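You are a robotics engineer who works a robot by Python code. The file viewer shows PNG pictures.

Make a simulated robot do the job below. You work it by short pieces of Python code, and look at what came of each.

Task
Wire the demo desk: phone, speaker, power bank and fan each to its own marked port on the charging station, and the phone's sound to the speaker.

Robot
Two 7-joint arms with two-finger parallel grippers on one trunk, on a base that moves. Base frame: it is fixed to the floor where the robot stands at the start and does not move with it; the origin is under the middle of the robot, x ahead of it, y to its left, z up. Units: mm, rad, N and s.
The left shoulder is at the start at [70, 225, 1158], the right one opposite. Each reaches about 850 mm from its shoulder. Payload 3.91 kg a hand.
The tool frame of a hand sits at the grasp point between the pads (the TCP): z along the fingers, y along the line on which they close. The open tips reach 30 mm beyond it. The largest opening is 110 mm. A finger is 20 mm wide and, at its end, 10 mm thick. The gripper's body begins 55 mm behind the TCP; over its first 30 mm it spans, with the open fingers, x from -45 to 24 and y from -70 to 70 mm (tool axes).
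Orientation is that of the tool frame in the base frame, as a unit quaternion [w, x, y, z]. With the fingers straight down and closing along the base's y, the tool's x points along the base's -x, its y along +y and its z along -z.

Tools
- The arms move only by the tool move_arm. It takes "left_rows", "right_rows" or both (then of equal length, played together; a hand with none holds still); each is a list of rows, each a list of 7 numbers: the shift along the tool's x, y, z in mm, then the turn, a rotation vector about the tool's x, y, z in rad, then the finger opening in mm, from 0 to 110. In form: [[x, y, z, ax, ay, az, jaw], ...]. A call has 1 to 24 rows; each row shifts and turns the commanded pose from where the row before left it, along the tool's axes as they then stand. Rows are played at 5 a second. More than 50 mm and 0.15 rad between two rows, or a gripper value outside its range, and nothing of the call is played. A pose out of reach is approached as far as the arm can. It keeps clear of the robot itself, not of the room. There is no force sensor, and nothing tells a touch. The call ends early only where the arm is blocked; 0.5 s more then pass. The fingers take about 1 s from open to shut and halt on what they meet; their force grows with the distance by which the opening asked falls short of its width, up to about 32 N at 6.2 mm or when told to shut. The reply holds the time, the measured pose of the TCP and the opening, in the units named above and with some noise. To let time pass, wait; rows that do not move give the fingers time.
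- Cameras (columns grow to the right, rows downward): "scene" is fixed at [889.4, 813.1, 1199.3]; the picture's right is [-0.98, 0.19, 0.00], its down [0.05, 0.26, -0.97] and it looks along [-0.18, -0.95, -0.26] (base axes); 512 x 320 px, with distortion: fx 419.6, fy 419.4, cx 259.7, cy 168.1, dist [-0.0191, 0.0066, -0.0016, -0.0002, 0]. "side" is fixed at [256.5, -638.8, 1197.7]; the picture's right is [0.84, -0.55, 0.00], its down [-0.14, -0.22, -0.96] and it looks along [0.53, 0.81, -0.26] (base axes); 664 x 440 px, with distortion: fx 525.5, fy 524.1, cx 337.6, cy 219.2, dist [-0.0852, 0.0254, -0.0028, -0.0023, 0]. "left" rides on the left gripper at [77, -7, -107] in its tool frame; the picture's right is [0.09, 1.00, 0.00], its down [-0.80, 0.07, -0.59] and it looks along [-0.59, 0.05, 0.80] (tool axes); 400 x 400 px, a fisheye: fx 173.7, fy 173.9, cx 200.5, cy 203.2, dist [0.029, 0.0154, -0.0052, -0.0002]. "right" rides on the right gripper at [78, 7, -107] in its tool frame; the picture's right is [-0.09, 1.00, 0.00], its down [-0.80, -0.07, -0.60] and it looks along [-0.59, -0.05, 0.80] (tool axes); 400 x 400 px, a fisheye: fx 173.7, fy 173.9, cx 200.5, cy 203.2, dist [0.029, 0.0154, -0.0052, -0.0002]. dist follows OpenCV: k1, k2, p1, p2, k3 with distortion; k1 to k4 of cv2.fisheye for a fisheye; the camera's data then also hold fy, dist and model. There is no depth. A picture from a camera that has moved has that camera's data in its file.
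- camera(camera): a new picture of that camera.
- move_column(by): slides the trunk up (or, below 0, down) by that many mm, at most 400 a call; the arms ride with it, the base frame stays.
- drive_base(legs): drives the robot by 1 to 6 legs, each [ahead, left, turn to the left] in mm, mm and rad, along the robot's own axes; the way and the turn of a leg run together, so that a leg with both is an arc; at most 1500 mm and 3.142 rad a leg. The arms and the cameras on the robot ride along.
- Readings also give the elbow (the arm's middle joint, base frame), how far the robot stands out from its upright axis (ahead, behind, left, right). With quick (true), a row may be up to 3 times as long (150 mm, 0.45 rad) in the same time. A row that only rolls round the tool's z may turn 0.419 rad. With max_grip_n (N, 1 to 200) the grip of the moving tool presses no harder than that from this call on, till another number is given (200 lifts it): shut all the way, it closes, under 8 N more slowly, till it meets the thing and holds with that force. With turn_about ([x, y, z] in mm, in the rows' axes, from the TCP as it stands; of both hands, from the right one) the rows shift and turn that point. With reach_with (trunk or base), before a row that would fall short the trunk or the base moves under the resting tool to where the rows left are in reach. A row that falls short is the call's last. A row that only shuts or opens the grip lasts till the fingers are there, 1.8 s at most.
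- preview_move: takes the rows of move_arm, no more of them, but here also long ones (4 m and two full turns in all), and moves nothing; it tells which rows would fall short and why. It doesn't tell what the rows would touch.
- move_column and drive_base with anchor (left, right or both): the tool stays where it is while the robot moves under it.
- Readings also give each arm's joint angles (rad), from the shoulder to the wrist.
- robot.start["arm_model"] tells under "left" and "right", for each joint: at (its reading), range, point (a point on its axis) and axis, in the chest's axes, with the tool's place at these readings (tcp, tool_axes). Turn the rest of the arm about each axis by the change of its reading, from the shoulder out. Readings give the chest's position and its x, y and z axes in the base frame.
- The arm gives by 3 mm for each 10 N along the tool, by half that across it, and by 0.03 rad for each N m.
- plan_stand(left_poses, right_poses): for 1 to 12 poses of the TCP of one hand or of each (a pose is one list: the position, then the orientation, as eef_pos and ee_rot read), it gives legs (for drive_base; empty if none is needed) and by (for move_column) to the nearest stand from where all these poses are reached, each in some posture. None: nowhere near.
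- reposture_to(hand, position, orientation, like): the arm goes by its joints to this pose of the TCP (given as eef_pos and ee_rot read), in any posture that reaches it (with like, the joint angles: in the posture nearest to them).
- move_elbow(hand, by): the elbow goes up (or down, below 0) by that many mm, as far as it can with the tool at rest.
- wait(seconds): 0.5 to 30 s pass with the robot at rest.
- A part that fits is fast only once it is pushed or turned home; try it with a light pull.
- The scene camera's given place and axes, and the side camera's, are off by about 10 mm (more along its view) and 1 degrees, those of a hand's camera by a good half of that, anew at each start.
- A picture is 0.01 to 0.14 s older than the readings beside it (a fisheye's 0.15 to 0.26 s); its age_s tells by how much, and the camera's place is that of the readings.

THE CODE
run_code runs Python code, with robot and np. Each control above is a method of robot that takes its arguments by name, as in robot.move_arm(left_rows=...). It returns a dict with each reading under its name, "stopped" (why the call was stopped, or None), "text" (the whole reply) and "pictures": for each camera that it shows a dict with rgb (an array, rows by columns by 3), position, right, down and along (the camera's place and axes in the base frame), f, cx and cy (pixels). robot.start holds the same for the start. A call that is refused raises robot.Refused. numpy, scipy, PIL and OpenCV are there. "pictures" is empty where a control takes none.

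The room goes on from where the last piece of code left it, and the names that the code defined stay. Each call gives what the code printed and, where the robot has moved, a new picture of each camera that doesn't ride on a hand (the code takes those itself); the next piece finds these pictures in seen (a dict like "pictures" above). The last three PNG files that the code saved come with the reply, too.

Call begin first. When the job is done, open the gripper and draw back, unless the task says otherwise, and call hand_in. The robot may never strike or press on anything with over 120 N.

Request:
begin()

```text
The code runs in /workdir/runs/start0.
t: 0.0
left_eef_pos: [522.7, 159.1, 1136.5]
left_ee_rot: [0.001, 0.0, 1.0, 0.0]
left_width: 110.0
left_joint angles: [2.485, 0.321, -2.251, 1.41, -1.461, 0.881, 2.402]
left_elbow: [255.7, 303.5, 1378.4]
right_eef_pos: [439.5, -195.6, 1130.2]
right_ee_rot: [-0.001, 0.0, 1.0, 0.0]
right_width: 109.9
right_joint angles: [-0.475, 2.553, 0.909, 1.831, -1.442, 0.834, 2.562]
right_elbow: [198.8, -378.8, 1381.4]
trunk travel left (down, up): [-653.0, 287.0]
robot x, y, heading: [2.3, -0.2, 0.0]
stands out: [575.0, 265.0, 384.0, 457.0]
chest position: [4.4, -0.9, 1157.4]
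chest axes: [[1.0, 0.0, -0.004], [0.0, 1.0, 0.0003], [0.004, -0.0003, 1.0]]
at 0 s; pictures: scene, side
```

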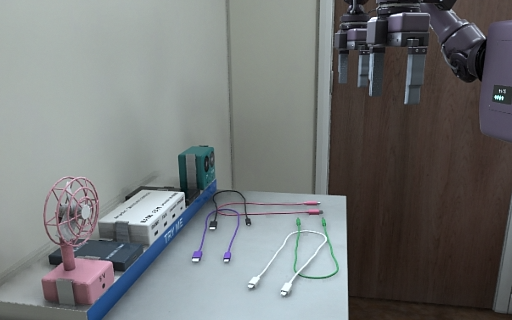

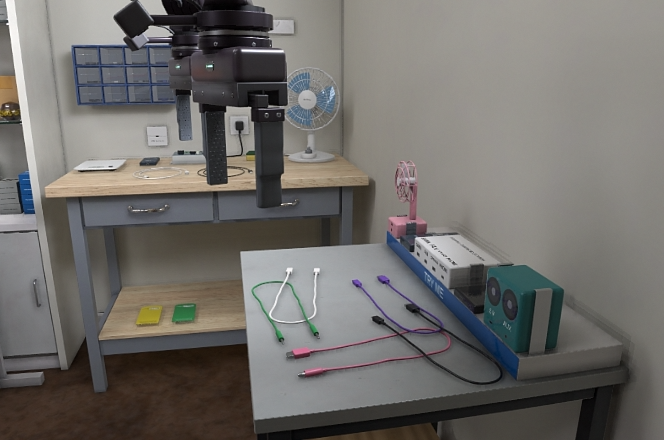

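```python
import os, json
from PIL import Image
print(os.getcwd())
for k,v in robot.start.items():
    if k not in('pictures','text'): print(k, v)
print([m for m in dir(robot) if not m.startswith('_')])
def save(p,name,s=2):
    im=Image.fromarray(np.asarray(p['rgb']).astype(np.uint8))
    im=im.resize((int(im.width*s),int(im.height*s)),Image.LANCZOS); im.save(name)
for c in ['left','right']:
    r=robot.camera(camera=c)
    p=r['pictures'][c]
    print({k:v for k,v in p.items() if k!='rgb'})
    save(p,c+'.png',2.5)
r=robot.camera(camera='side');save(r['pictures']['side'],'side.png',2)
print(r['text'])
```

```text
/workdir/runs/start0
stopped None
t 0.0
left_eef_pos [522.7, 159.1, 1136.5]
left_ee_rot [0.001, 0.0, 1.0, 0.0]
left_width 110.0
left_joint angles [2.485, 0.321, -2.251, 1.41, -1.461, 0.881, 2.402]
left_elbow [255.7, 303.5, 1378.4]
right_eef_pos [439.5, -195.6, 1130.2]
right_ee_rot [-0.001, 0.0, 1.0, 0.0]
right_width 109.9
right_joint angles [-0.475, 2.553, 0.909, 1.831, -1.442, 0.834, 2.562]
right_elbow [198.8, -378.8, 1381.4]
trunk travel left (down, up) [-653.0, 287.0]
robot x, y, heading [2.3, -0.2, 0.0]
stands out [575.0, 265.0, 384.0, 457.0]
chest position [4.4, -0.9, 1157.4]
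chest axes [[1.0, 0.0, -0.004], [0.0, 1.0, 0.0003], [0.004, -0.0003, 1.0]]
arm_model {'left': {'at': [2.4857, 0.32062, -2.25182, 1.41023, -1.46136, 0.88087, 2.40157], 'range': [[-1.15192, 2.96706], [-0.40143, 2.56563], [-2.56563, 2.56563], [0.03491, 2.51327], [-1.46608, 1.46608], [-2.00713, 2.00713], [-3.00197, 3.00197]], 'point': [[65.4, 155.4, 0.4], [65.4, 225.4, 0.4], [117.2, 253.8, 68.3], [251.1, 305.2, 222.9], [469.2, 120.8, 220.2], [512.3, 159.7, 172.7], [512.7, 159.7, 117.7]], 'axis': [[0.0, -1.0, 0.0003], [-0.7949, 0.0002, 0.6067], [-0.5758, -0.3154, -0.7543], [0.4972, 0.5973, -0.6293], [-0.4646, -0.4292, -0.7745], [-0.6741, 0.7386, -0.005], [-0.0072, 0.0002, 1.0]], 'slides': [False, False, False, False, False, False, False], 'tcp': [513.7, 159.7, -17.3], 'tool_axes': [[-1.0, 0.0002, -0.0072], [0.0002, 1.0, -0.0002], [0.0072, -0.0002, -1.0]]}, 'right': {'at': [-0.4749, 2.55272, 0.90984, 1.83155, -1.44147, 0.83427, 2.56267], 'range': [[-1.15192, 2.96706], [-0.40143, 2.56563], [-2.56563, 2.56563], [0.03491, 2.51327], [-1.46608, 1.46608], [-2.00713, 2.00713], [-3.00197, 3.00197]], 'point': [[65.4, -154.6, 0.5], [65.4, -224.6, 0.5], [99.4, -274.6, 67.2], [193.5, -378.1, 225.1], [382.4, -163.9, 216.4], [429.2, -194.3, 166.4], [429.6, -194.4, 111.4]], 'axis': [[0.0, -1.0, 0.0003], [-0.8911, 0.0002, 0.4538], [0.3773, -0.5552, 0.7412], [-0.5487, 0.5107, 0.6619], [0.5569, -0.3673, 0.745], [0.5476, 0.8368, 0.0032], [0.007, -0.0007, -1.0]], 'slides': [False, False, False, False, False, False, False], 'tcp': [430.5, -194.5, -23.6], 'tool_axes': [[-1.0, 0.0005, -0.007], [0.0005, 1.0, -0.0007], [0.007, -0.0007, -1.0]]}}
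['Refused', 'start']
{'position': array([ 445.9,  152.5, 1243.2]), 'right': array([-8.770e-02,  9.961e-01, -4.000e-04]), 'down': array([0.8013, 0.0707, 0.5941]), 'along': array([ 0.5918,  0.0518, -0.8045]), 'f': 173.7, 'cx': 200.5, 'cy': 203.2, 'fy': 173.9, 'dist': array([ 0.029 ,  0.0154, -0.0052, -0.0002]), 'model': 'fisheye', 'age_s': 0.179}
{'position': array([ 362. , -186.5, 1237. ]), 'right': array([0.0863, 0.9963, 0.002 ]), 'down': array([ 0.8018, -0.0706,  0.5934]), 'along': array([ 0.5913, -0.0495, -0.8049]), 'f': 173.7, 'cx': 200.5, 'cy': 203.2, 'fy': 173.9, 'dist': array([ 0.029 ,  0.0154, -0.0052, -0.0002]), 'model': 'fisheye', 'age_s': 0.197}
taken
at 0 s; pictures: left.png, right.png, side.png
```

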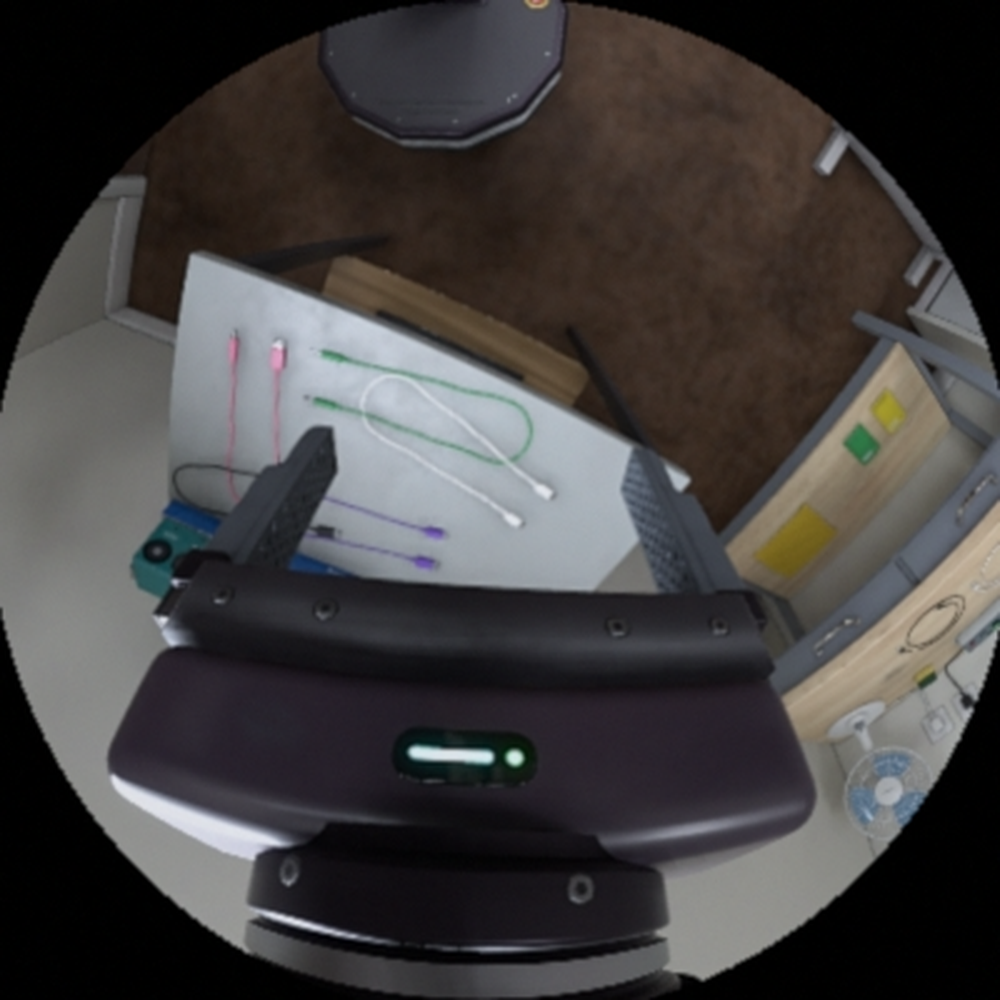

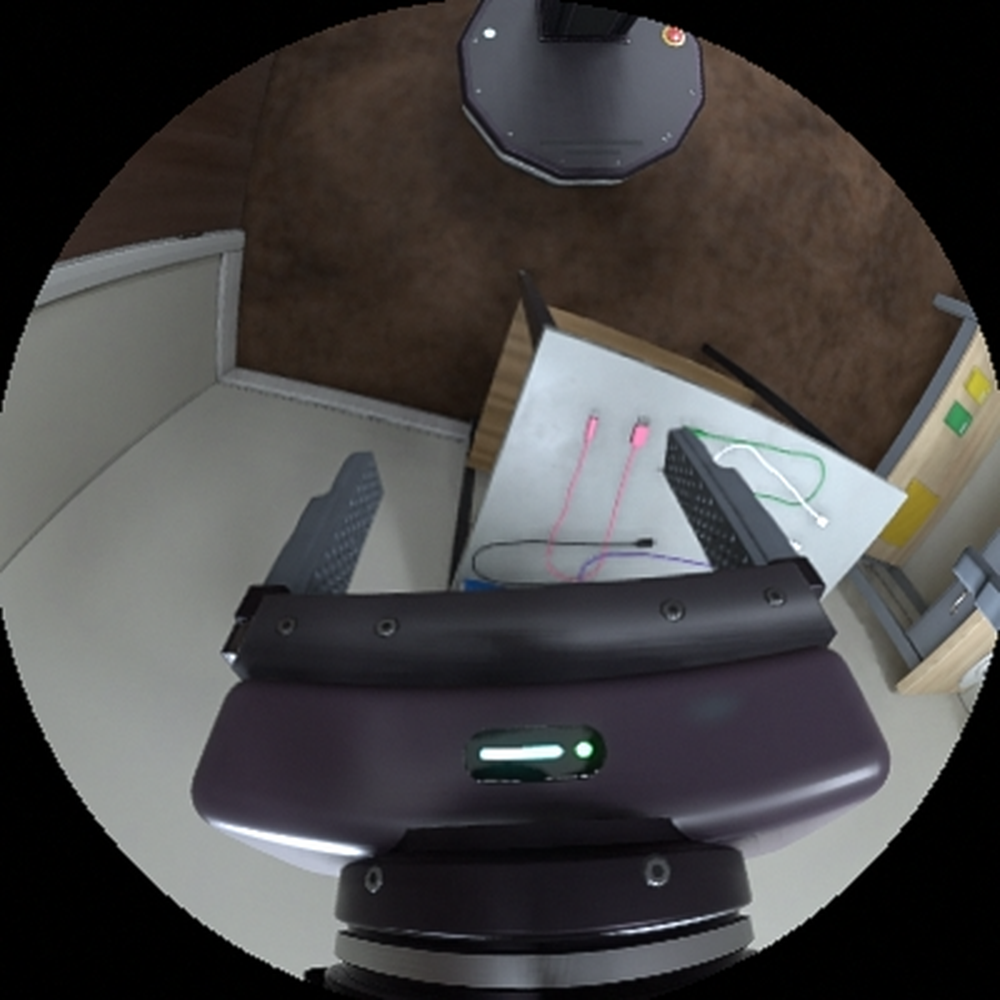

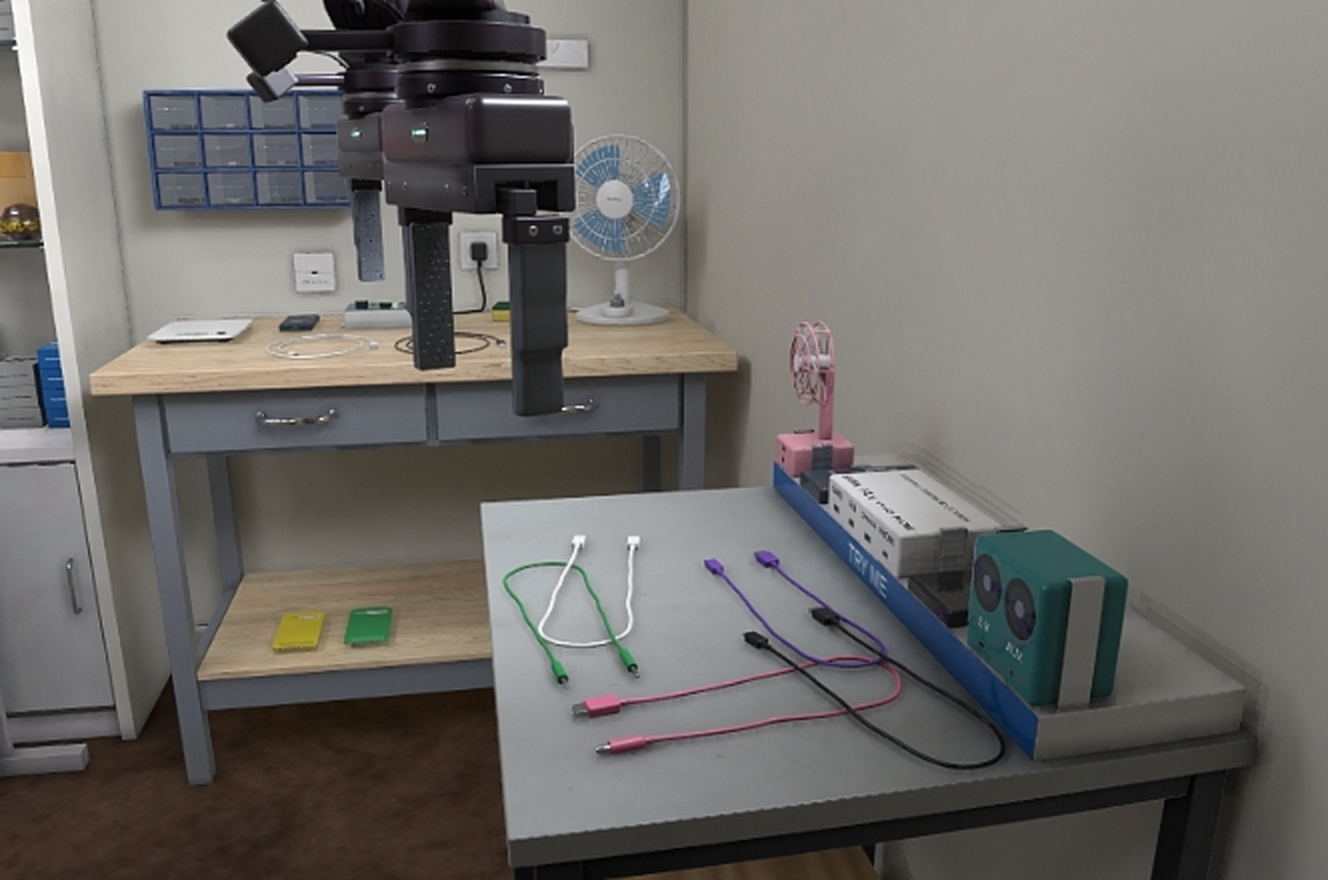

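```python
lib = r'''
import numpy as np, cv2, pickle, time
from PIL import Image, ImageDraw
from scipy.spatial.transform import Rotation as Rot
from scipy.optimize import least_squares
np.set_printoptions(precision=2,suppress=True,linewidth=150)
def q2R(q): return Rot.from_quat([q[1],q[2],q[3],q[0]]).as_matrix()
def R2q(R):
    q=Rot.from_matrix(R).as_quat(); return [float(q[3]),float(q[0]),float(q[1]),float(q[2])]
def camR(p):
    M=np.array([p['right'],p['down'],p['along']],float).T
    u,s,vt=np.linalg.svd(M); return u@vt
def K_(p): return np.array([[p['f'],0,p['cx']],[0,p.get('fy',p['f']),p['cy']],[0,0,1.]])
def fish(p): return p.get('model')=='fisheye'
def proj_c(p,Xc):
    Xc=np.atleast_2d(Xc).astype(float); d=np.asarray(p['dist'],float)
    if fish(p):
        r=np.hypot(Xc[:,0],Xc[:,1]); th=np.arctan2(r,Xc[:,2]); t2=th*th
        td=th*(1+d[0]*t2+d[1]*t2**2+d[2]*t2**3+d[3]*t2**4); s=td/np.maximum(r,1e-9)
        x=Xc[:,0]*s;y=Xc[:,1]*s
    else:
        a=Xc[:,0]/Xc[:,2];b=Xc[:,1]/Xc[:,2];r2=a*a+b*b
        k=1+d[0]*r2+d[1]*r2**2+d[4]*r2**3
        x=a*k+2*d[2]*a*b+d[3]*(r2+2*a*a); y=b*k+d[2]*(r2+2*b*b)+2*d[3]*a*b
    return np.stack([p['f']*x+p['cx'],p.get('fy',p['f'])*y+p['cy']],1)
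def proj(p,X):
    X=np.atleast_2d(X).astype(float)
    return proj_c(p,(X-p['position'])@camR(p))
def ray_c(p,uv):
    uv=np.atleast_2d(uv).astype(float); d=np.asarray(p['dist'],float)
    if fish(p):
        x=(uv[:,0]-p['cx'])/p['f'];y=(uv[:,1]-p['cy'])/p['fy'];td=np.hypot(x,y);th=td.copy()
        for i in range(15):
            t2=th*th; th=th-(th*(1+d[0]*t2+d[1]*t2**2+d[2]*t2**3+d[3]*t2**4)-td)/(1+3*d[0]*t2+5*d[1]*t2**2+7*d[2]*t2**3+9*d[3]*t2**4)
        s=np.sin(th)/np.maximum(td,1e-9); v=np.stack([x*s,y*s,np.cos(th)],1)
    else:
        n=cv2.undistortPoints(uv.reshape(-1,1,2),K_(p),d).reshape(-1,2); v=np.c_[n,np.ones(len(n))]
    return v/np.linalg.norm(v,axis=1)[:,None]
def ray(p,uv): return ray_c(p,uv)@camR(p).T
def hit(p,uv,z=None,n=(0,0,1),p0=None):
    v=ray(p,uv); n=np.array(n,float); p0=np.array([0,0,z]) if p0 is None else np.array(p0,float)
    t=((p0-p['position'])@n)/(v@n); return (p['position']+v*t[:,None]).squeeze()
def tri(obs):
    A=np.zeros((3,3));b=np.zeros(3)
    for p,uv in obs:
        v=ray(p,uv)[0];M=np.eye(3)-np.outer(v,v);A+=M;b+=M@p['position']
    X=np.linalg.solve(A,b)
    r=least_squares(lambda X:np.concatenate([proj(p,X)[0]-np.array(uv) for p,uv in obs]),X)
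    return r.x,np.round(r.fun,1)
def save(p,name,s=2):
    im=Image.fromarray(np.asarray(p['rgb']).astype(np.uint8))
    im=im.resize((int(im.width*s),int(im.height*s)),Image.LANCZOS); im.save(name)
'''
open('/workdir/lib.py','w').write(lib)
exec(lib)
P0={c:robot.camera(camera=c)['pictures'][c] for c in ['left','right','side','scene']}
L,Rr,S,C=P0['left'],P0['right'],P0['side'],P0['scene']
def d(u,v,s): return ((u+.5)/s-.5,(v+.5)/s-.5)
print('corner right-near',tri([(L,d(192,252,2.5)),(Rr,d(546,330,2.5)),(S,d(508,842,2)),(C,(346,196))]))
print('corner left-near',tri([(L,d(690,480,2.5)),(Rr,d(906,494,2.5)),(S,d(482,503,2))]))
print('pinkA',tri([(L,d(278,357,2.5)),(Rr,d(639,435,2.5)),(S,d(603,706,2)),(C,(314,212))]))
print('pinkC',tri([(L,d(234,349,2.5)),(Rr,d(592,428,2.5)),(S,d(629,744,2)),(C,(311,203))]))
print('white1',tri([(L,d(543,490,2.5)),(Rr,d(821,521,2.5)),(S,d(579,542,2)),(C,(287,288))]))
save(C,'scene.png',3)
```

```text
corner right-near (array([ 456.63, -164.36,  825.43]), array([-0.1, -0.2, -5.1, -0.9,  1.5, -2.9,  4.6,  5.5]))
corner left-near (array([686.41, 404.63, 824.26]), array([ 1.1, -1.2, -1.6, -1. ,  1. , -1.2]))
pinkA (array([574.8 , -68.38, 831.54]), array([ 0.2, -0.1, -4. ,  0. ,  2.4, -2.9,  5.6,  3.9]))
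pinkC (array([ 563.96, -120.76,  831.75]), array([ 0.3, -0.2, -4.4,  0.3,  2.2, -3. ,  6. ,  4.8]))
white1 (array([722.1 , 226.71, 829.14]), array([ 0.8,  0.8, -3.3,  0. ,  5.1, -2.2,  5.1,  1.4]))
at 0 s; pictures: scene.png
```

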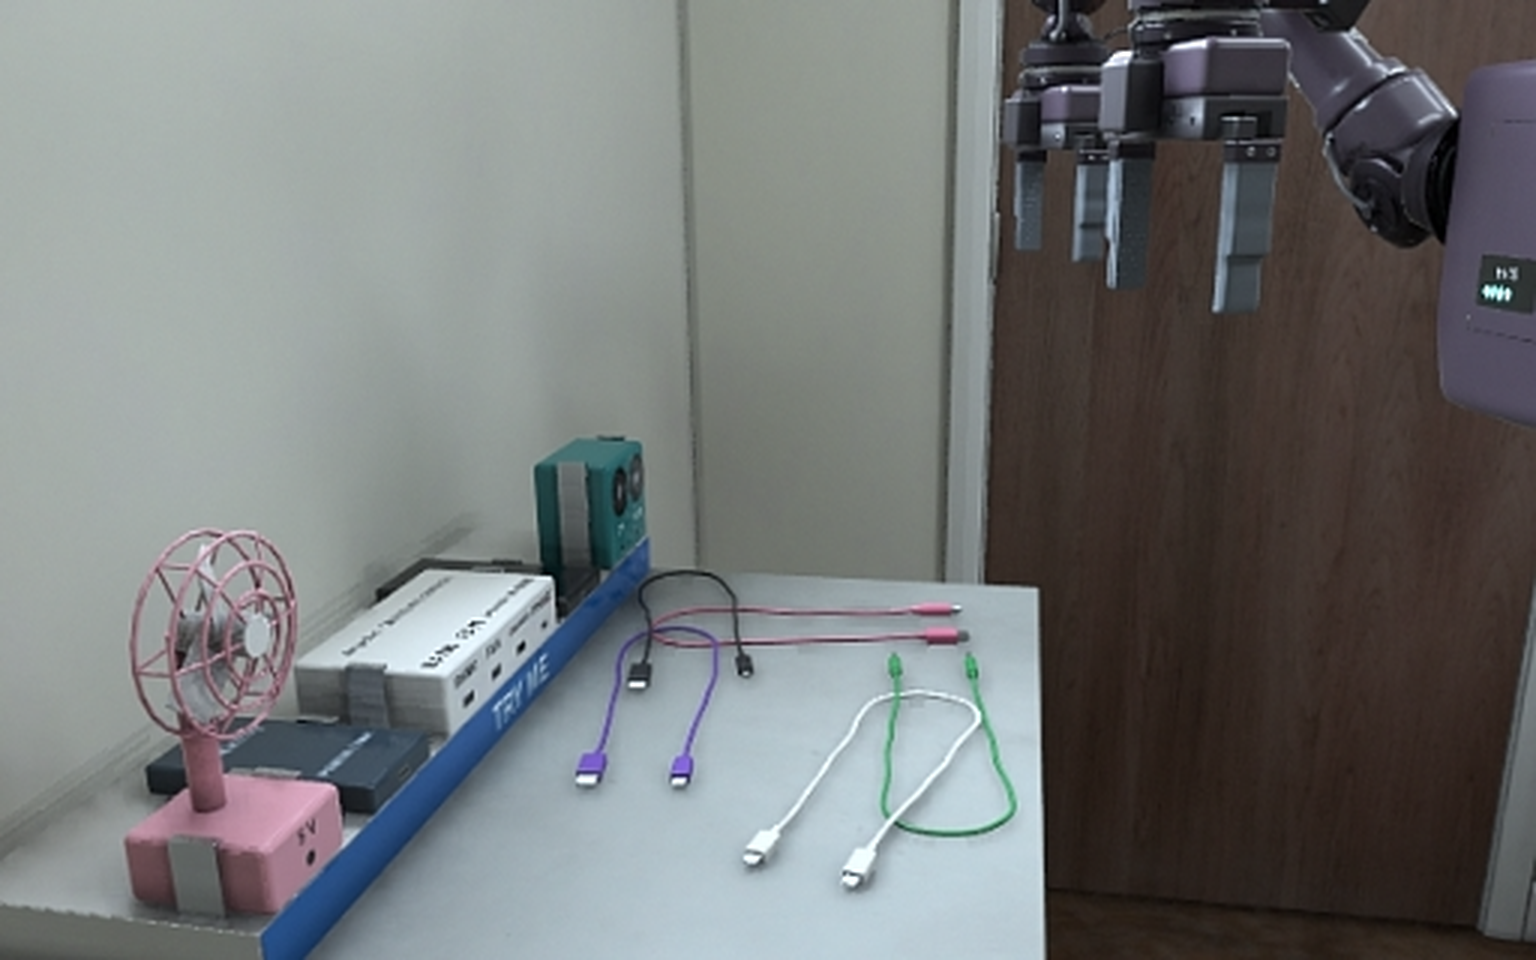

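```python
r=robot.drive_base(legs=[[0,0,-0.384],[50,325,0]])
print(r['text'])
```

```text
t: 3.5
left_eef_pos: [709.6, 232.7, 1136.5]
left_ee_rot: [-0.001, 0.192, 0.981, 0.0]
left_width: 110.0
left_joint angles: [2.487, 0.319, -2.251, 1.41, -1.464, 0.883, 2.4]
left_elbow: [519.5, 470.3, 1381.1]
right_eef_pos: [502.2, -63.0, 1131.1]
right_ee_rot: [-0.001, 0.191, 0.982, 0.001]
right_width: 109.9
right_joint angles: [-0.475, 2.553, 0.909, 1.829, -1.443, 0.836, 2.56]
right_elbow: [209.2, -141.1, 1382.9]
trunk travel left (down, up): [-653.0, 287.0]
robot x, y, heading: [167.3, 286.0, -0.388]
stands out: [574.0, 265.0, 382.0, 459.0]
chest position: [171.7, 279.5, 1158.4]
chest axes: [[0.9272, -0.3745, -0.0035], [0.3745, 0.9272, 0.002], [0.0025, -0.0032, 1.0]]
at 4 s; pictures: scene, side
```

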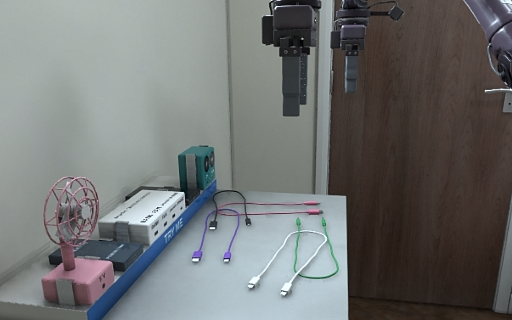

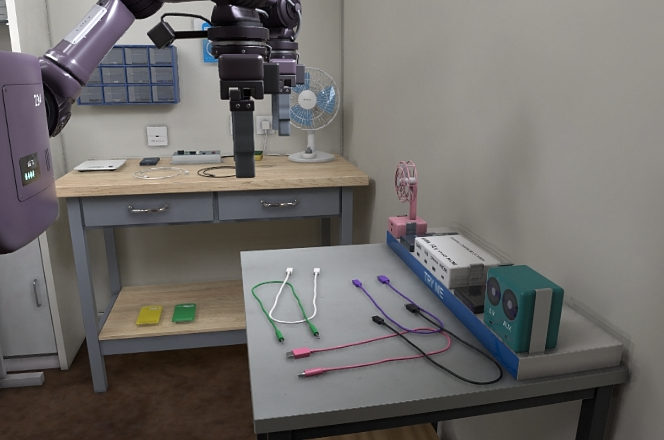

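```python
lib2 = r'''
YAW=-0.384
RT=Rot.from_euler('z',YAW).as_matrix(); OT=np.array([457.,-164.,0.])
def toT(X): return (np.asarray(X,float)-OT)@RT
def toB(X): return np.asarray(X,float)@RT.T+OT
R0=np.array([[-1,0,0],[0,1,0],[0,0,-1.]]).T
def ori(yaw=0,tilt=0,roll=0):
    # table frame; degrees; roll about the horizontal forward axis
    return Rot.from_euler('z',yaw,degrees=True).as_matrix()@Rot.from_euler('x',roll,degrees=True).as_matrix()@Rot.from_euler('y',-tilt,degrees=True).as_matrix()@R0
def unori(R):
    M=R@R0.T; a=Rot.from_matrix(M).as_euler('ZXY',degrees=True); return np.array([a[0],-a[2],a[1]])
def meas(r,h): return toT(r[h+'_eef_pos']),RT.T@q2R(r[h+'_ee_rot'])
def picT(p):
    p=dict(p); p['position']=toT(p['position'])
    for k in('right','down','along'): p[k]=np.asarray(p[k])@RT
    return p
def note(r):
    ST['r']=r; return r
def show(h=None):
    r=ST['r']
    for h in ([h] if h else ['left','right']):
        p,R=meas(r,h); cp,cR=CMD[h]
        print(h,'t',r['t'],'pos',p,'ori',unori(R),'w',r[h+'_width'],'| err',p-cp,np.degrees(Rot.from_matrix(R@cR.T).as_rotvec()),'q',np.array(r[h+'_joint angles']))
def sync(h): CMD[h]=meas(ST['r'],h)
def mkrows(p0,Ra,way,jaw0,step=40,astep=0.13):
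    rows=[];p=p0.copy();R=Ra.copy();j=jaw0
    for w in way:
        p1=np.array(w[0],float) if w[0] is not None else p.copy(); R1=w[1] if w[1] is not None else R.copy()
        if len(w)>2 and w[2] is not None: j=w[2]
        st=w[3] if len(w)>3 else step
        rv=Rot.from_matrix(R.T@R1).as_rotvec()
        n=int(max(1,np.ceil(np.linalg.norm(p1-p)/st-1e-6),np.ceil(np.linalg.norm(rv)/astep-1e-6)))
        dp=(p1-p)/n; dR=Rot.from_rotvec(rv/n).as_matrix()
        for i in range(n):
            rows.append([float(x) for x in list(R.T@dp)+list(rv/n)]+[float(j)]); p=p+dp; R=R@dR
    return rows,p,R,j
def path(h,way,step=40,astep=0.13,quiet=False,**kw):
    rows,p,R,j=mkrows(*CMD[h],way,JAW[h],step,astep)
    for i in range(0,len(rows),24):
        r=note(robot.move_arm(**{h+'_rows':rows[i:i+24]},**kw))
        if r['stopped']:
            print('STOPPED',r['stopped']); print(r['text']); JAW[h]=j; sync(h); raise RuntimeError('stopped')
    CMD[h]=(p,R);JAW[h]=j
    if not quiet: show(h)
    return r
def go(h,p=None,R=None,jaw=None,**kw): return path(h,[(p,R,jaw)],**kw)
def rel(h,d,**kw): return go(h,CMD[h][0]+np.array(d,float),**kw)
def prev(h,way):
    rows,p,R,j=mkrows(*CMD[h],way,JAW[h],1e4,3)
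    return robot.preview_move(**{h+'_rows':rows})['text']
def rawshot(c):
    p=picT(robot.camera(camera=c)['pictures'][c]); return p
'''
open('/workdir/lib2.py','w').write(lib2)
exec(lib2)
ST={};CMD={};JAW={'left':110,'right':110}
note(r); sync('left');sync('right');show()
print(toT(r['chest position']))
print(prev('right',[([150,150,1000],ori(0,30))]))
print(prev('right',[([150,150,1000],ori(0,30)),([240,150,880],ori(0,30))]))
print(prev('left',[([150,450,1000],ori(0,30)),([240,450,880],ori(0,30))]))
```

```text
left t 3.5 pos [  85.59  462.44 1136.5 ] ori [-0.15 -0.11 -0.02] w 110.0 | err [0. 0. 0.] [0. 0. 0.] q [ 2.49  0.32 -2.25  1.41 -1.46  0.88  2.4 ]
right t 3.5 pos [   4.07  110.58 1131.1 ] ori [-0.01 -0.13  0.09] w 109.9 | err [0. 0. 0.] [0. 0. 0.] q [-0.47  2.55  0.91  1.83 -1.44  0.84  2.56]
[-430.67  304.32 1158.4 ]
every row is in reach
right hand would fall short: row 2 (row 2: joint 1, 2 at its end (1 is at the shoulder); short by 93.0 mm and 0.0 rad; another posture of the arm reaches the last pose; with reach_with the robot looks for a place from which the rows are in reach)
every row is in reach
at 4 s; pictures: scene, side
```

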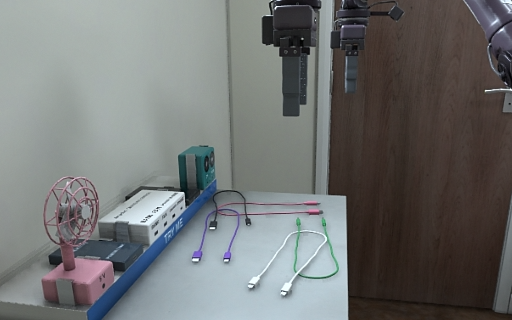

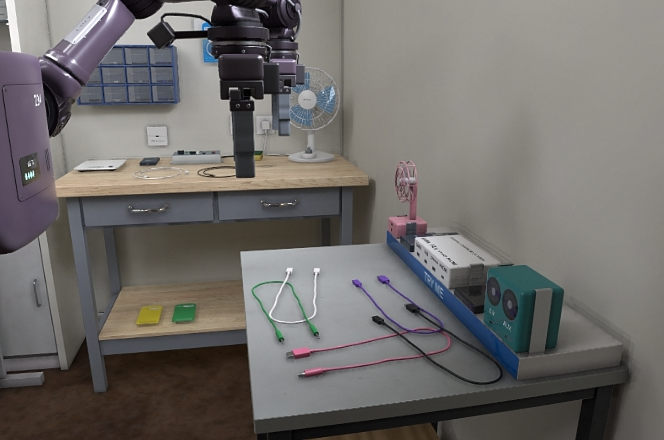

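```python
lib3 = r'''
AM=robot.start['arm_model']
def fk_chest(h,q,pts=False):
    m=AM[h];R=np.eye(3);t=np.zeros(3);P=[];A=[]
    for i in range(7):
        a=np.array(m['axis'][i]);a=a/np.linalg.norm(a);p=np.array(m['point'][i])
        P.append(R@p+t);A.append(R@a)
        Ri=Rot.from_rotvec(a*(q[i]-m['at'][i])).as_matrix()
        t=t+R@(p-Ri@p);R=R@Ri
    out=(R@np.array(m['tcp'])+t,R@np.array(m['tool_axes']).T)
    return out+(np.array(P),np.array(A)) if pts else out
def chest(r=None):
    r=r or ST['r']; return toT(r['chest position']),RT.T@np.array(r['chest axes']).T
def fk(h,q,ch=None):
    c,Rc=ch or chest(); p,R,P,A=fk_chest(h,q,True); return Rc@p+c,Rc@R,P@Rc.T+c,A@Rc.T
def ik(h,p,R,q0,ch=None,it=80):
    ch=ch or chest(); rg=np.array(AM[h]['range']); q=np.array(q0,float); mid=rg.mean(1);half=(rg[:,1]-rg[:,0])/2
    for k in range(it):
        pp,RR,P,A=fk(h,q,ch)
        e=np.r_[(np.array(p)-pp)/300,Rot.from_matrix(R@RR.T).as_rotvec()]
        J=np.vstack([np.cross(A,pp-P).T/300,A.T])
        Ji=J.T@np.linalg.inv(J@J.T+1e-4*np.eye(6))
        x=(q-mid)/half
        g=-(x**5)/half*0.4*(k<it-6)
        dq=Ji@e+(np.eye(7)-Ji@J)@g
        dq*=min(1,0.3/max(1e-9,np.abs(dq).max()))
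        q=np.clip(q+dq,rg[:,0],rg[:,1])
    pp,RR,P,A=fk(h,q,ch)
    err=np.linalg.norm(np.array(p)-pp)+300*np.linalg.norm(Rot.from_matrix(R@RR.T).as_rotvec())
    return q,err,np.minimum(q-rg[:,0],rg[:,1]-q).min(),P[3]
'''
open('/workdir/lib3.py','w').write(lib3)
exec(lib3)
for h in ['left','right']:
    print(fk(h,ST['r'][h+'_joint angles'])[0])
c,Rc=chest()
qs={'right':[1.0,0.8,1.0,1.4,0.5,0.5,0],'left':[1.0,0.8,-1.0,1.4,-0.5,0.5,0]}
rng=np.random.default_rng(0)
for dz in [0,120]:
  for h,p,R in [('right',[290,150,885],ori(0,30)),('left',[290,450,885],ori(0,30))]:
    rg=np.array(AM[h]['range']);out=[]
    for k in range(20):
        q,e,m,el=ik(h,p,R,rng.uniform(rg[:,0],rg[:,1]),(c+[0,0,dz],Rc))
        if e<2 and not any(np.abs(q-o).max()<0.2 for o in out): out.append(q);print(dz,h,q,round(m,2),el)
```

```text
[  82.26  463.53 1140.31]
[  -0.05  109.6  1133.24]
0 right [ 0.75 -0.1  -0.14  1.14  0.34 -1.37 -0.17] 0.3 [-147.07  113.03  953.99]
0 right [ 0.75 -0.01 -0.16  1.16 -0.12 -1.38  0.28] 0.39 [-145.97   87.28  952.6 ]
0 right [ 1.44  0.37 -1.45  0.94 -1.08 -0.4   2.  ] 0.39 [ -80.93  -11.22 1121.94]
0 left [ 0.93  0.16 -0.37  1.   -0.89 -1.21  1.15] 0.56 [-116.27  569.45  995.38]
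0 left [ 1.39  0.35 -1.35  0.92 -1.1  -0.47  1.95] 0.37 [ -80.55  614.01 1112.33]
0 left [ 1.02  0.22 -0.55  0.95 -1.03 -1.06  1.39] 0.43 [-104.6   586.03 1020.33]
0 left [ 0.86  0.1  -0.27  1.06 -0.72 -1.29  0.93] 0.5 [-126.11  555.51  978.75]
120 right [ 1.12  0.29 -1.19  0.76 -0.81 -0.57  1.62] 0.66 [ -98.27   11.95 1157.6 ]
120 right [ 0.7   0.03 -0.26  0.92 -0.15 -1.08  0.38] 0.43 [-156.93   76.38 1061.4 ]
120 right [ 0.68 -0.03 -0.18  0.92  0.   -1.09  0.18] 0.37 [-160.78   92.96 1058.14]
120 left [ 0.73  0.06 -0.33  0.9  -0.25 -1.06  0.53] 0.46 [-151.62  540.45 1067.83]
120 left [ 0.84  0.17 -0.56  0.84 -0.54 -0.95  0.96] 0.57 [-133.19  569.63 1092.18]
120 left [ 1.03  0.25 -0.98  0.76 -0.76 -0.7   1.44] 0.66 [-106.45  589.12 1138.17]
120 left [ 0.91  0.21 -0.71  0.8  -0.66 -0.86  1.17] 0.61 [-122.05  580.25 1109.75]
120 left [ 1.23  0.27 -1.46  0.74 -0.81 -0.41  1.83] 0.65 [ -86.82  589.31 1182.76]
at 4 s; pictures: none, as the robot has not moved
```

```python
def repos(h,p,R,like):
    r=note(robot.reposture_to(hand=h,position=[float(x) for x in toB(p)],orientation=R2q(RT@R),like=[float(x) for x in like]))
    CMD[h]=(np.array(p,float),R); print(r['stopped']); show(h); return r
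for h,p in [('right',[60,80,1120]),('left',[60,520,1120])]:
    q,e,m,el=ik(h,p,ori(0,30),[1.0,0.3,-1.0,1.4,-0.7,-0.9,1.4]);print(q,e,m,el)
    try: repos(h,p,ori(0,30),q)
    except robot.Refused as ex: print('refused',ex)
print(ST['r']['text'])
```

```text
[ 2.53  0.91 -2.03  2.05 -1.35  0.18  2.67] 2.954708824867858e-13 0.11245122389113305 [-244.59 -147.19 1314.36]
None
right t 10.4 pos [  59.36   80.5  1120.3 ] ori [ 0.1  29.95  0.25] w 109.9 | err [-0.64  0.5   0.3 ] [0.25 0.05 0.1 ] q [ 2.53  0.93 -2.02  2.07 -1.37  0.18  2.67]
[ 2.52  0.88 -2.03  2.05 -1.34  0.19  2.7 ] 3.336857929996376e-13 0.124019543274696 [-240.93  750.84 1319.84]
None
left t 13.0 pos [  60.31  521.26 1119.7 ] ori [-0.02 29.93 -0.21] w 110.0 | err [ 0.31  1.26 -0.3 ] [-0.21  0.07 -0.02] q [ 2.57  0.88 -2.07  2.06 -1.32  0.21  2.71]
t: 13.0
left_eef_pos: [708.2, 296.7, 1119.7]
left_ee_rot: [0.253, 0.184, 0.948, -0.051]
left_width: 110.0
left_joint angles: [2.573, 0.876, -2.068, 2.065, -1.321, 0.206, 2.71]
left_elbow: [509.6, 622.5, 1324.4]
right_eef_pos: [541.7, -111.7, 1120.0]
right_ee_rot: [0.254, 0.184, 0.948, -0.047]
right_width: 109.9
right_joint angles: [2.531, 0.932, -2.016, 2.061, -1.367, 0.183, 2.663]
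right_elbow: [174.6, -208.0, 1311.5]
trunk travel left (down, up): [-653.0, 287.0]
robot x, y, heading: [167.5, 286.3, -0.388]
stands out: [519.0, 265.0, 519.0, 529.0]
chest position: [171.7, 281.8, 1156.2]
chest axes: [[0.9273, -0.3743, -0.0033], [0.3743, 0.9273, 0.0], [0.0031, -0.0013, 1.0]]
at 13 s; pictures: scene, side
```

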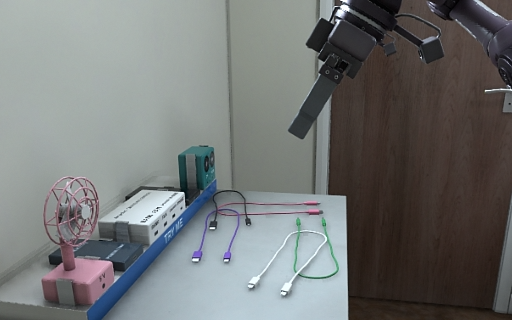

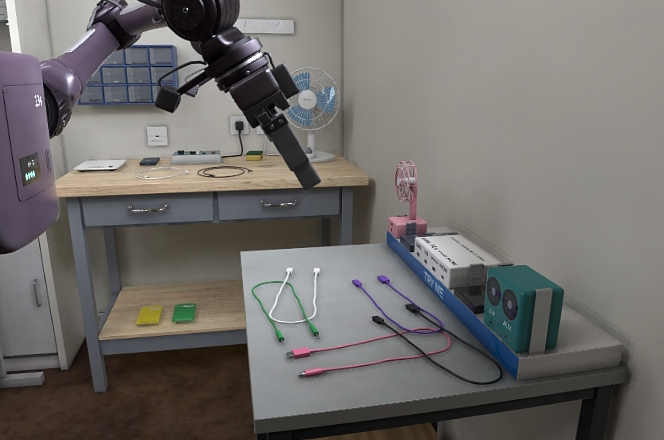

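```python
r=note(robot.move_column(by=100)); 
for h in CMD: CMD[h]=(CMD[h][0]+[0,0,100],CMD[h][1])
show()
go('right',[200,170,980],ori(0,30))
go('left',[200,450,980],ori(0,30))
rr=robot.camera(camera='right'); print(rr.keys())
for c in ['left','right']: save(rawshot(c),c+'.png',2.5)
```

```text
left t 14.7 pos [  61.86  520.37 1218.8 ] ori [ 0.01 29.9  -0.1 ] w 110.0 | err [ 1.86  0.37 -1.2 ] [-0.1   0.1   0.01] q [ 2.56  0.88 -2.05  2.06 -1.33  0.2   2.71]
right t 14.7 pos [  60.96   80.29 1220.1 ] ori [ 0.07 29.97  0.14] w 109.9 | err [0.96 0.29 0.1 ] [0.14 0.03 0.07] q [ 2.54  0.93 -2.03  2.06 -1.36  0.18  2.67]
right t 16.8 pos [200.31 170.78 977.1 ] ori [ 0.12 29.81  0.22] w 109.9 | err [ 0.31  0.78 -2.9 ] [0.22 0.19 0.12] q [ 1.81  0.49 -2.07  1.53 -0.92 -0.23  2.6 ]
left t 19.0 pos [200.09 452.41 980.3 ] ori [ 0.01 30.01 -0.08] w 110.0 | err [0.09 2.41 0.3 ] [-0.08 -0.01  0.01] q [ 1.81  0.52 -2.06  1.54 -0.93 -0.23  2.58]
dict_keys(['stopped', 'text', 'taken', 'pictures'])
at 19 s; pictures: scene, side, left.png, right.png
```

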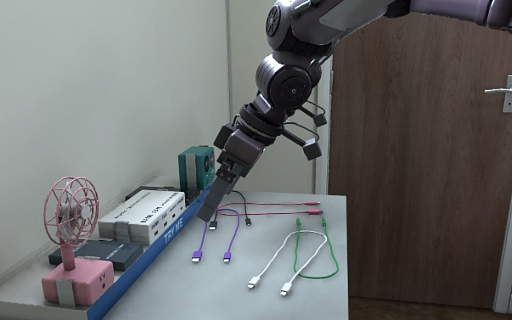

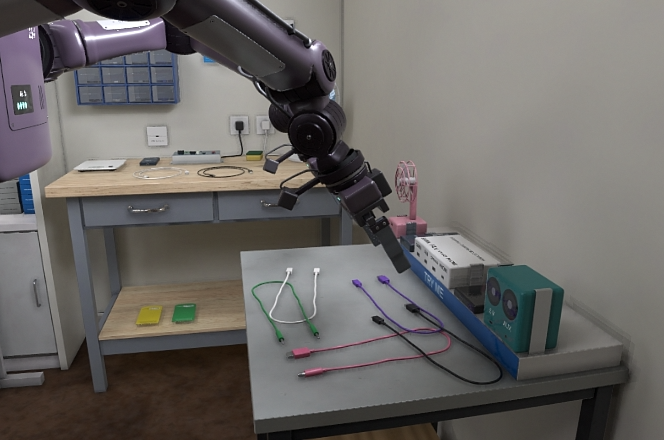

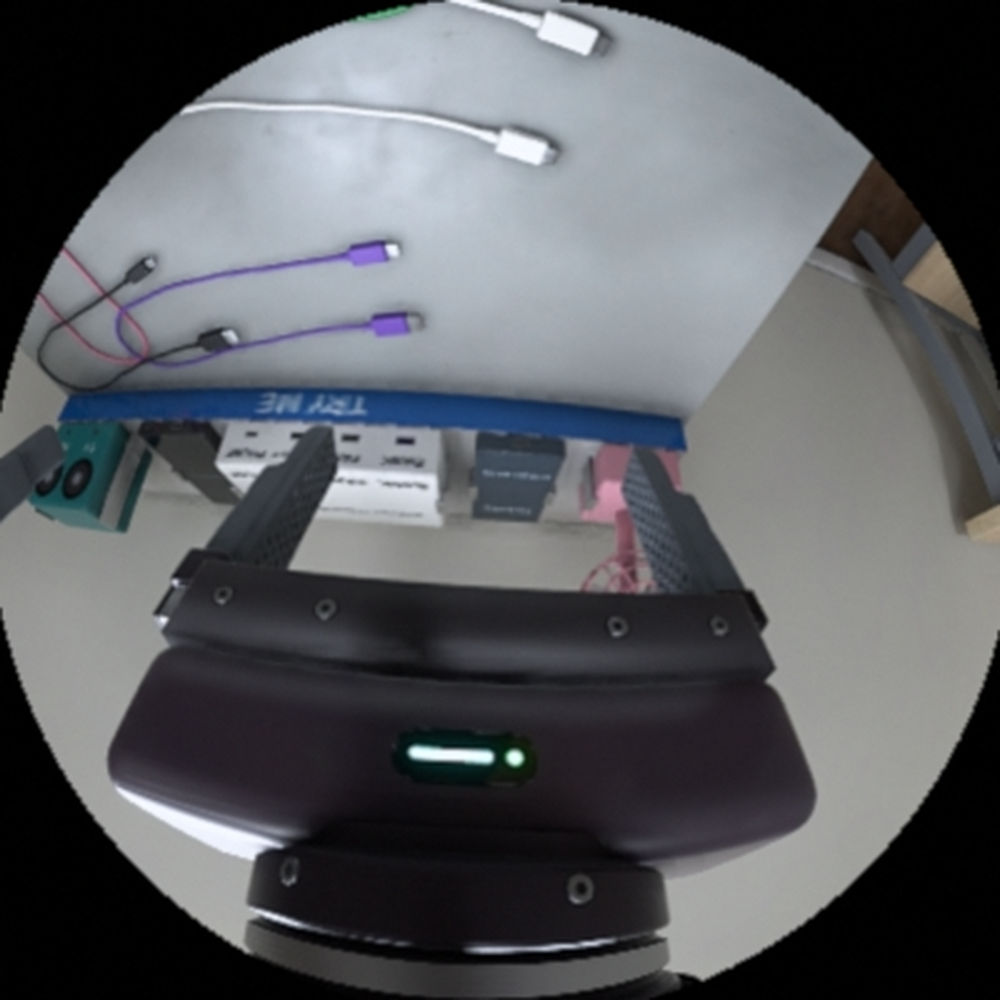

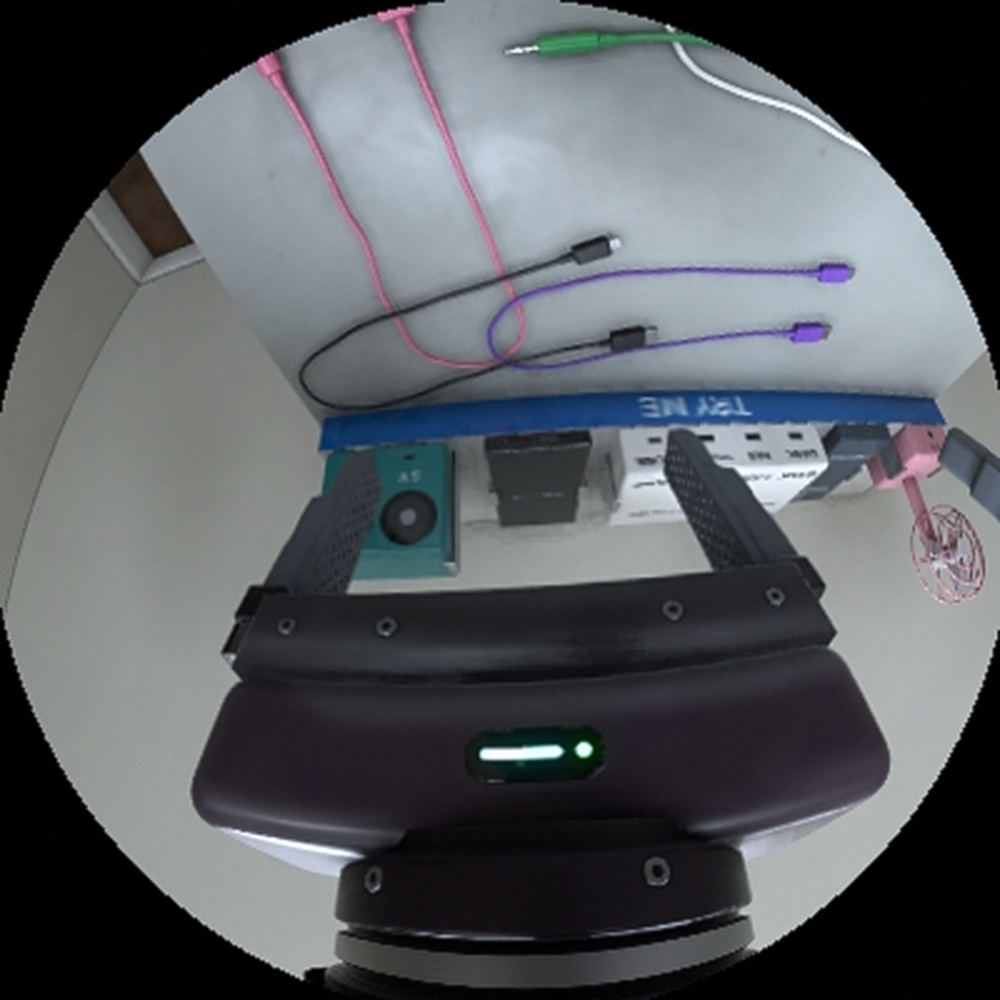

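```python
t0=time.time()
ps=[rawshot('right') for i in range(8)]
print(time.time()-t0)
for p in ps: print(p['position'],np.degrees(Rot.from_matrix(camR(p)@camR(ps[0]).T).as_rotvec()),p['age_s'])
I=np.array([p['rgb'] for p in ps],float); print(I.std(0)[50:150,150:250].mean())
for i in range(4):
    r=note(robot.wait(seconds=0.5)); show('right')
    p=rawshot('right'); tp,tR=meas(r,'right'); print('   ',(p['position']-tp)@tR,np.degrees(Rot.from_matrix(tR.T@camR(p)).as_rotvec()))
L=rawshot('left');Rr=rawshot('right');S=rawshot('side');C=rawshot('scene')
print('riser right bottom',tri([(L,d(72,396,2.5)),(Rr,d(326,418,2.5))]))
print('riser right top',tri([(L,d(58,420,2.5)),(Rr,d(319,451,2.5))]))
print('riser left top',tri([(L,d(686,450,2.5)),(Rr,d(945,425,2.5))]))
print('bank port',tri([(L,d(405,440,2.5)),(Rr,d(795,435,2.5))]))
print('phone port',tri([(L,d(251,434,2.5)),(Rr,d(654,439,2.5))]))
print('spk top',tri([(L,d(99,529,2.5)),(Rr,d(447,575,2.5))]))
print('fan hub',tri([(C,d(258,632,3)),(Rr,d(953,555,2.5))]))
```

```text
6.364256858825684
[  77.74  177.56 1032.8 ] [0. 0. 0.] 0.203
[  77.74  177.56 1032.8 ] [0. 0. 0.] 0.203
[  77.74  177.56 1032.8 ] [0. 0. 0.] 0.203
[  77.74  177.56 1032.8 ] [0. 0. 0.] 0.203
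[  77.74  177.56 1032.8 ] [0. 0. 0.] 0.203
[  77.74  177.56 1032.8 ] [0. 0. 0.] 0.203
[  77.74  177.56 1032.8 ] [0. 0. 0.] 0.203
[  77.74  177.56 1032.8 ] [0. 0. 0.] 0.203
6.404589071559386
right t 19.5 pos [200.65 169.41 977.7 ] ori [ 0.13 29.93  0.36] w 109.9 | err [ 0.65 -0.59 -2.3 ] [0.36 0.07 0.13] q [ 1.82  0.49 -2.07  1.53 -0.92 -0.22  2.6 ]
    [  78.19    8.03 -107.73] [-27.53 -30.28  91.39]
right t 20.0 pos [200.91 169.3  977.8 ] ori [ 0.13 29.93  0.36] w 109.9 | err [ 0.91 -0.7  -2.2 ] [0.36 0.07 0.13] q [ 1.82  0.5  -2.07  1.53 -0.92 -0.22  2.6 ]
    [  78.22    8.12 -107.75] [-27.53 -30.3   91.41]
right t 20.5 pos [200.82 169.26 977.8 ] ori [ 0.13 29.93  0.36] w 109.9 | err [ 0.82 -0.74 -2.2 ] [0.36 0.07 0.13] q [ 1.82  0.5  -2.07  1.53 -0.92 -0.22  2.6 ]
    [  78.22    8.12 -107.75] [-27.53 -30.3   91.4 ]
right t 21.1 pos [200.78 169.35 977.8 ] ori [ 0.13 29.93  0.36] w 109.9 | err [ 0.78 -0.65 -2.2 ] [0.36 0.07 0.13] q [ 1.82  0.5  -2.07  1.53 -0.92 -0.22  2.6 ]
    [  78.22    8.12 -107.75] [-27.53 -30.3   91.4 ]
riser right bottom (array([336.01,  27.3 , 831.96]), array([-0.1, -1. ,  0.1,  0.8]))
riser right top (array([335.49,  26.36, 861.98]), array([-0. , -0.6,  0. ,  0.4]))
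riser left top (array([335.43, 596.99, 864.2 ]), array([-0.1,  0.5,  0. , -0.7]))
bank port (array([334.23, 391.48, 876.9 ]), array([ 0., -0.,  0.,  0.]))
phone port (array([334.4 , 272.23, 876.64]), array([ 0. , -0.5,  0. ,  0.5]))
spk top (array([361.55, 121.8 , 955.46]), array([ 0.1, -0.6,  0. ,  0.5]))
fan hub (array([376.12, 579.32, 988.66]), array([ 0.4,  1.3, -0.1,  2.3]))
at 21 s; pictures: scene, side
```

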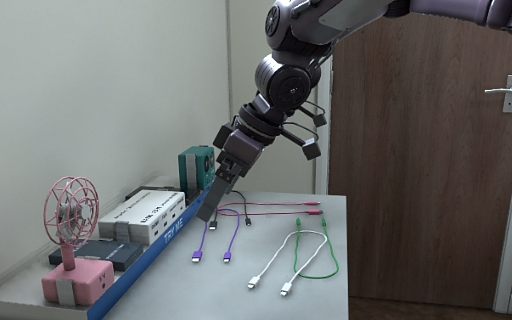

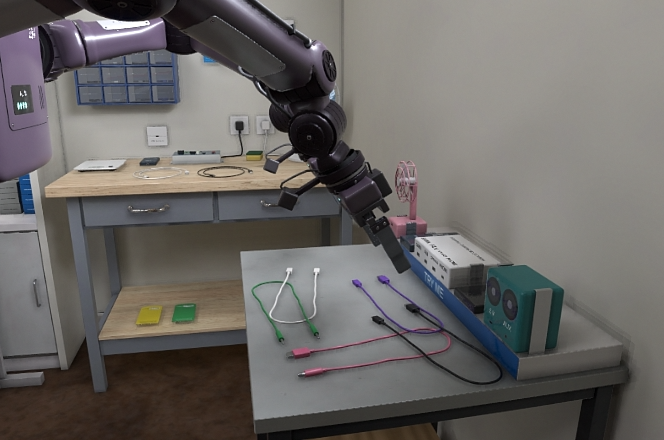

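```python
lib4 = r'''
MNT={}   # calibrated mounts: (pos, R) in tool frame
SH=[]
def shot(c,n=3,settle=True,keep=True):
    if settle: note(robot.wait(seconds=0.5))
    ps=[rawshot(c) for i in range(n)]
    p=ps[0]; p['rgb']=np.mean([q['rgb'] for q in ps],0).astype(np.float32); p['cam']=c
    if c in('left','right'):
        p['tcp']=meas(ST['r'],c); p['w']=ST['r'][c+'_width']; p['raw']=(p['position'].copy(),camR(p))
        if c in NOM:
            R=p['raw'][1]@NOM[c][1].T; p['tcp']=(p['raw'][0]-R@NOM[c][0],R)
        recal(p)
    if keep: SH.append(p); p['id']=len(SH)-1
    return p
def recal(p):
    c=p['cam']
    if c in MNT and 'tcp' in p:
        tp,tR=p['tcp']; p['position']=tp+tR@MNT[c][0]; R=tR@MNT[c][1]
        p['right'],p['down'],p['along']=R[:,0],R[:,1],R[:,2]
    return p
def sample(p,X,interp=cv2.INTER_CUBIC):
    sh=X.shape[:2]; uv=proj(p,X.reshape(-1,3)).reshape(sh+(2,)).astype(np.float32)
    return cv2.remap(np.asarray(p['rgb'],np.float32),uv[...,0],uv[...,1],interp)
def plane(p,c,ex,ey,w,h,s):
    a=(np.arange(int(w*s))+.5)/s-w/2; b=(np.arange(int(h*s))+.5)/s-h/2
    X=np.array(c,float)+a[None,:,None]*np.array(ex,float)+b[:,None,None]*np.array(ey,float)
    return sample(p,X)
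def toim(a,gain=1,gamma=1):
    return Image.fromarray((255*np.clip(a*gain/255,0,1)**gamma).astype(np.uint8))
def ticks(im,cx,cy,w,h,s,step,sx=-1,sy=-1,grid=False):
    dr=ImageDraw.Draw(im)
    for v in np.arange(np.ceil((cx-w/2)/step)*step,cx+w/2,step):
        x=(sx*(v-cx)+w/2)*s; dr.line([x,0,x,im.height if grid else 8],fill=(255,255,0)); dr.text((x+2,8),'%g'%v,fill=(255,60,0))
    for v in np.arange(np.ceil((cy-h/2)/step)*step,cy+h/2,step):
        y=(sy*(v-cy)+h/2)*s; dr.line([0,y,im.width if grid else 8,y],fill=(255,255,0)); dr.text((10,y-5),'%g'%v,fill=(255,60,0))
    return im
def front(p,c,w=100,h=50,s=10,step=10,gain=1,gamma=1):
    return ticks(toim(plane(p,c,(0,-1,0),(0,0,-1),w,h,s),gain,gamma),c[1],c[2],w,h,s,step)
def top(p,c,w=100,h=100,s=8,step=10,gain=1,gamma=1):
    return ticks(toim(plane(p,c,(0,-1,0),(-1,0,0),w,h,s),gain,gamma),c[1],c[0],w,h,s,step)
def look(p,X,w=60,h=40,s=12,gain=1,gamma=1,marks=(),up=(0,0,1)):
    X=np.array(X,float);a=X-p['position'];a/=np.linalg.norm(a);ex=np.cross(a,up);ex/=np.linalg.norm(ex);ey=np.cross(a,ex)
    im=toim(plane(p,X,ex,ey,w,h,s),gain,gamma); dr=ImageDraw.Draw(im); D=np.linalg.norm(X-p['position'])
    for m in marks:
        m=np.atleast_2d(m)-p['position']; xy=np.c_[(m@ex/(m@a)*D+w/2)*s,(m@ey/(m@a)*D+h/2)*s]
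        if len(xy)==1: x,y=xy[0]; dr.line([x-4,y,x+4,y],fill=(255,0,0)); dr.line([x,y-4,x,y+4],fill=(255,0,0))
        else: dr.line([tuple(q) for q in xy],fill=(255,0,0))
    return im
def unlook(p,X,xy,w=60,h=40,s=12,up=(0,0,1)):
    X=np.array(X,float);a=X-p['position'];a/=np.linalg.norm(a);ex=np.cross(a,up);ex/=np.linalg.norm(ex);ey=np.cross(a,ex)
    return proj(p,X+ex*(xy[0]/s-w/2)+ey*(xy[1]/s-h/2))[0]
def sheet(ims,name,cols=2):
    w=max(i.width for i in ims);h=max(i.height for i in ims);rows=(len(ims)+cols-1)//cols
    o=Image.new('RGB',(w*cols,h*rows))
    for k,i in enumerate(ims): o.paste(i,((k%cols)*w,(k//cols)*h))
    o.save(name)
def camto(h,c,R): return np.array(c,float)-R@(MNT[h][0] if h in MNT else NOM[h][0])
'''
open('/workdir/lib4.py','w').write(lib4)
exec(lib4)
NOM={}
acc={'left':[],'right':[]}
for i in range(3):
    r=note(robot.wait(seconds=0.5))
    for h in acc:
        p=rawshot(h);tp,tR=meas(r,h);acc[h].append(((p['position']-tp)@tR,tR.T@camR(p)))
for h in acc:
    NOM[h]=(np.mean([a[0] for a in acc[h]],0),Rot.from_matrix([a[1] for a in acc[h]]).mean().as_matrix());print(NOM[h])
shot('left');shot('right')
R=ori(0,90)
way=[([200,170,1000],R),(camto('right',[245,190,900],R),R)]
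print(prev('right',way))
```

```text
(array([  76.86,   -5.79, -106.17]), array([[ 0.09, -0.8 , -0.59],
       [ 1.  ,  0.07,  0.05],
       [ 0.  , -0.59,  0.8 ]]))
(array([  78.22,    8.12, -107.75]), array([[-0.09, -0.8 , -0.59],
       [ 1.  , -0.07, -0.05],
       [ 0.  , -0.6 ,  0.8 ]]))
every row is in reach
at 24 s; pictures: scene, side
```

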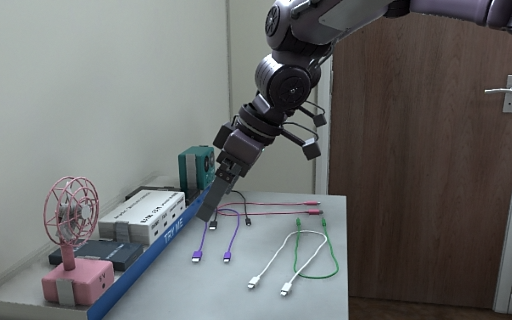

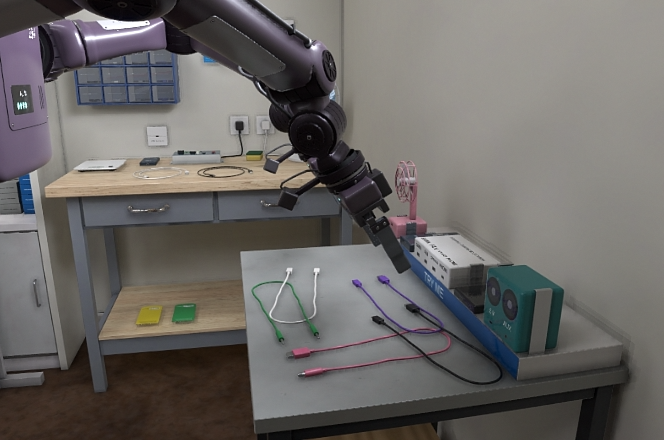

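```python
R=ori(0,90)
path('right',[([200,170,1010],R),(camto('right',[200,190,915],R),R)])
p=shot('right');print(p['id'])
toim(p['rgb']).resize((1000,1000),Image.LANCZOS).rotate(180).save('a.png')
front(p,[335,190,900],w=360,h=160,s=4,step=20).save('b.png')
```

```text
right t 27.2 pos [309.53 182.88 992.3 ] ori [ 0.08 90.25 -0.03] w 109.9 | err [ 1.78  1.   -0.92] [-0.03 -0.25  0.08] q [ 1.33  0.42 -2.14  1.2   0.69 -0.85  1.58]
2
at 28 s; pictures: scene, side, a.png, b.png
```

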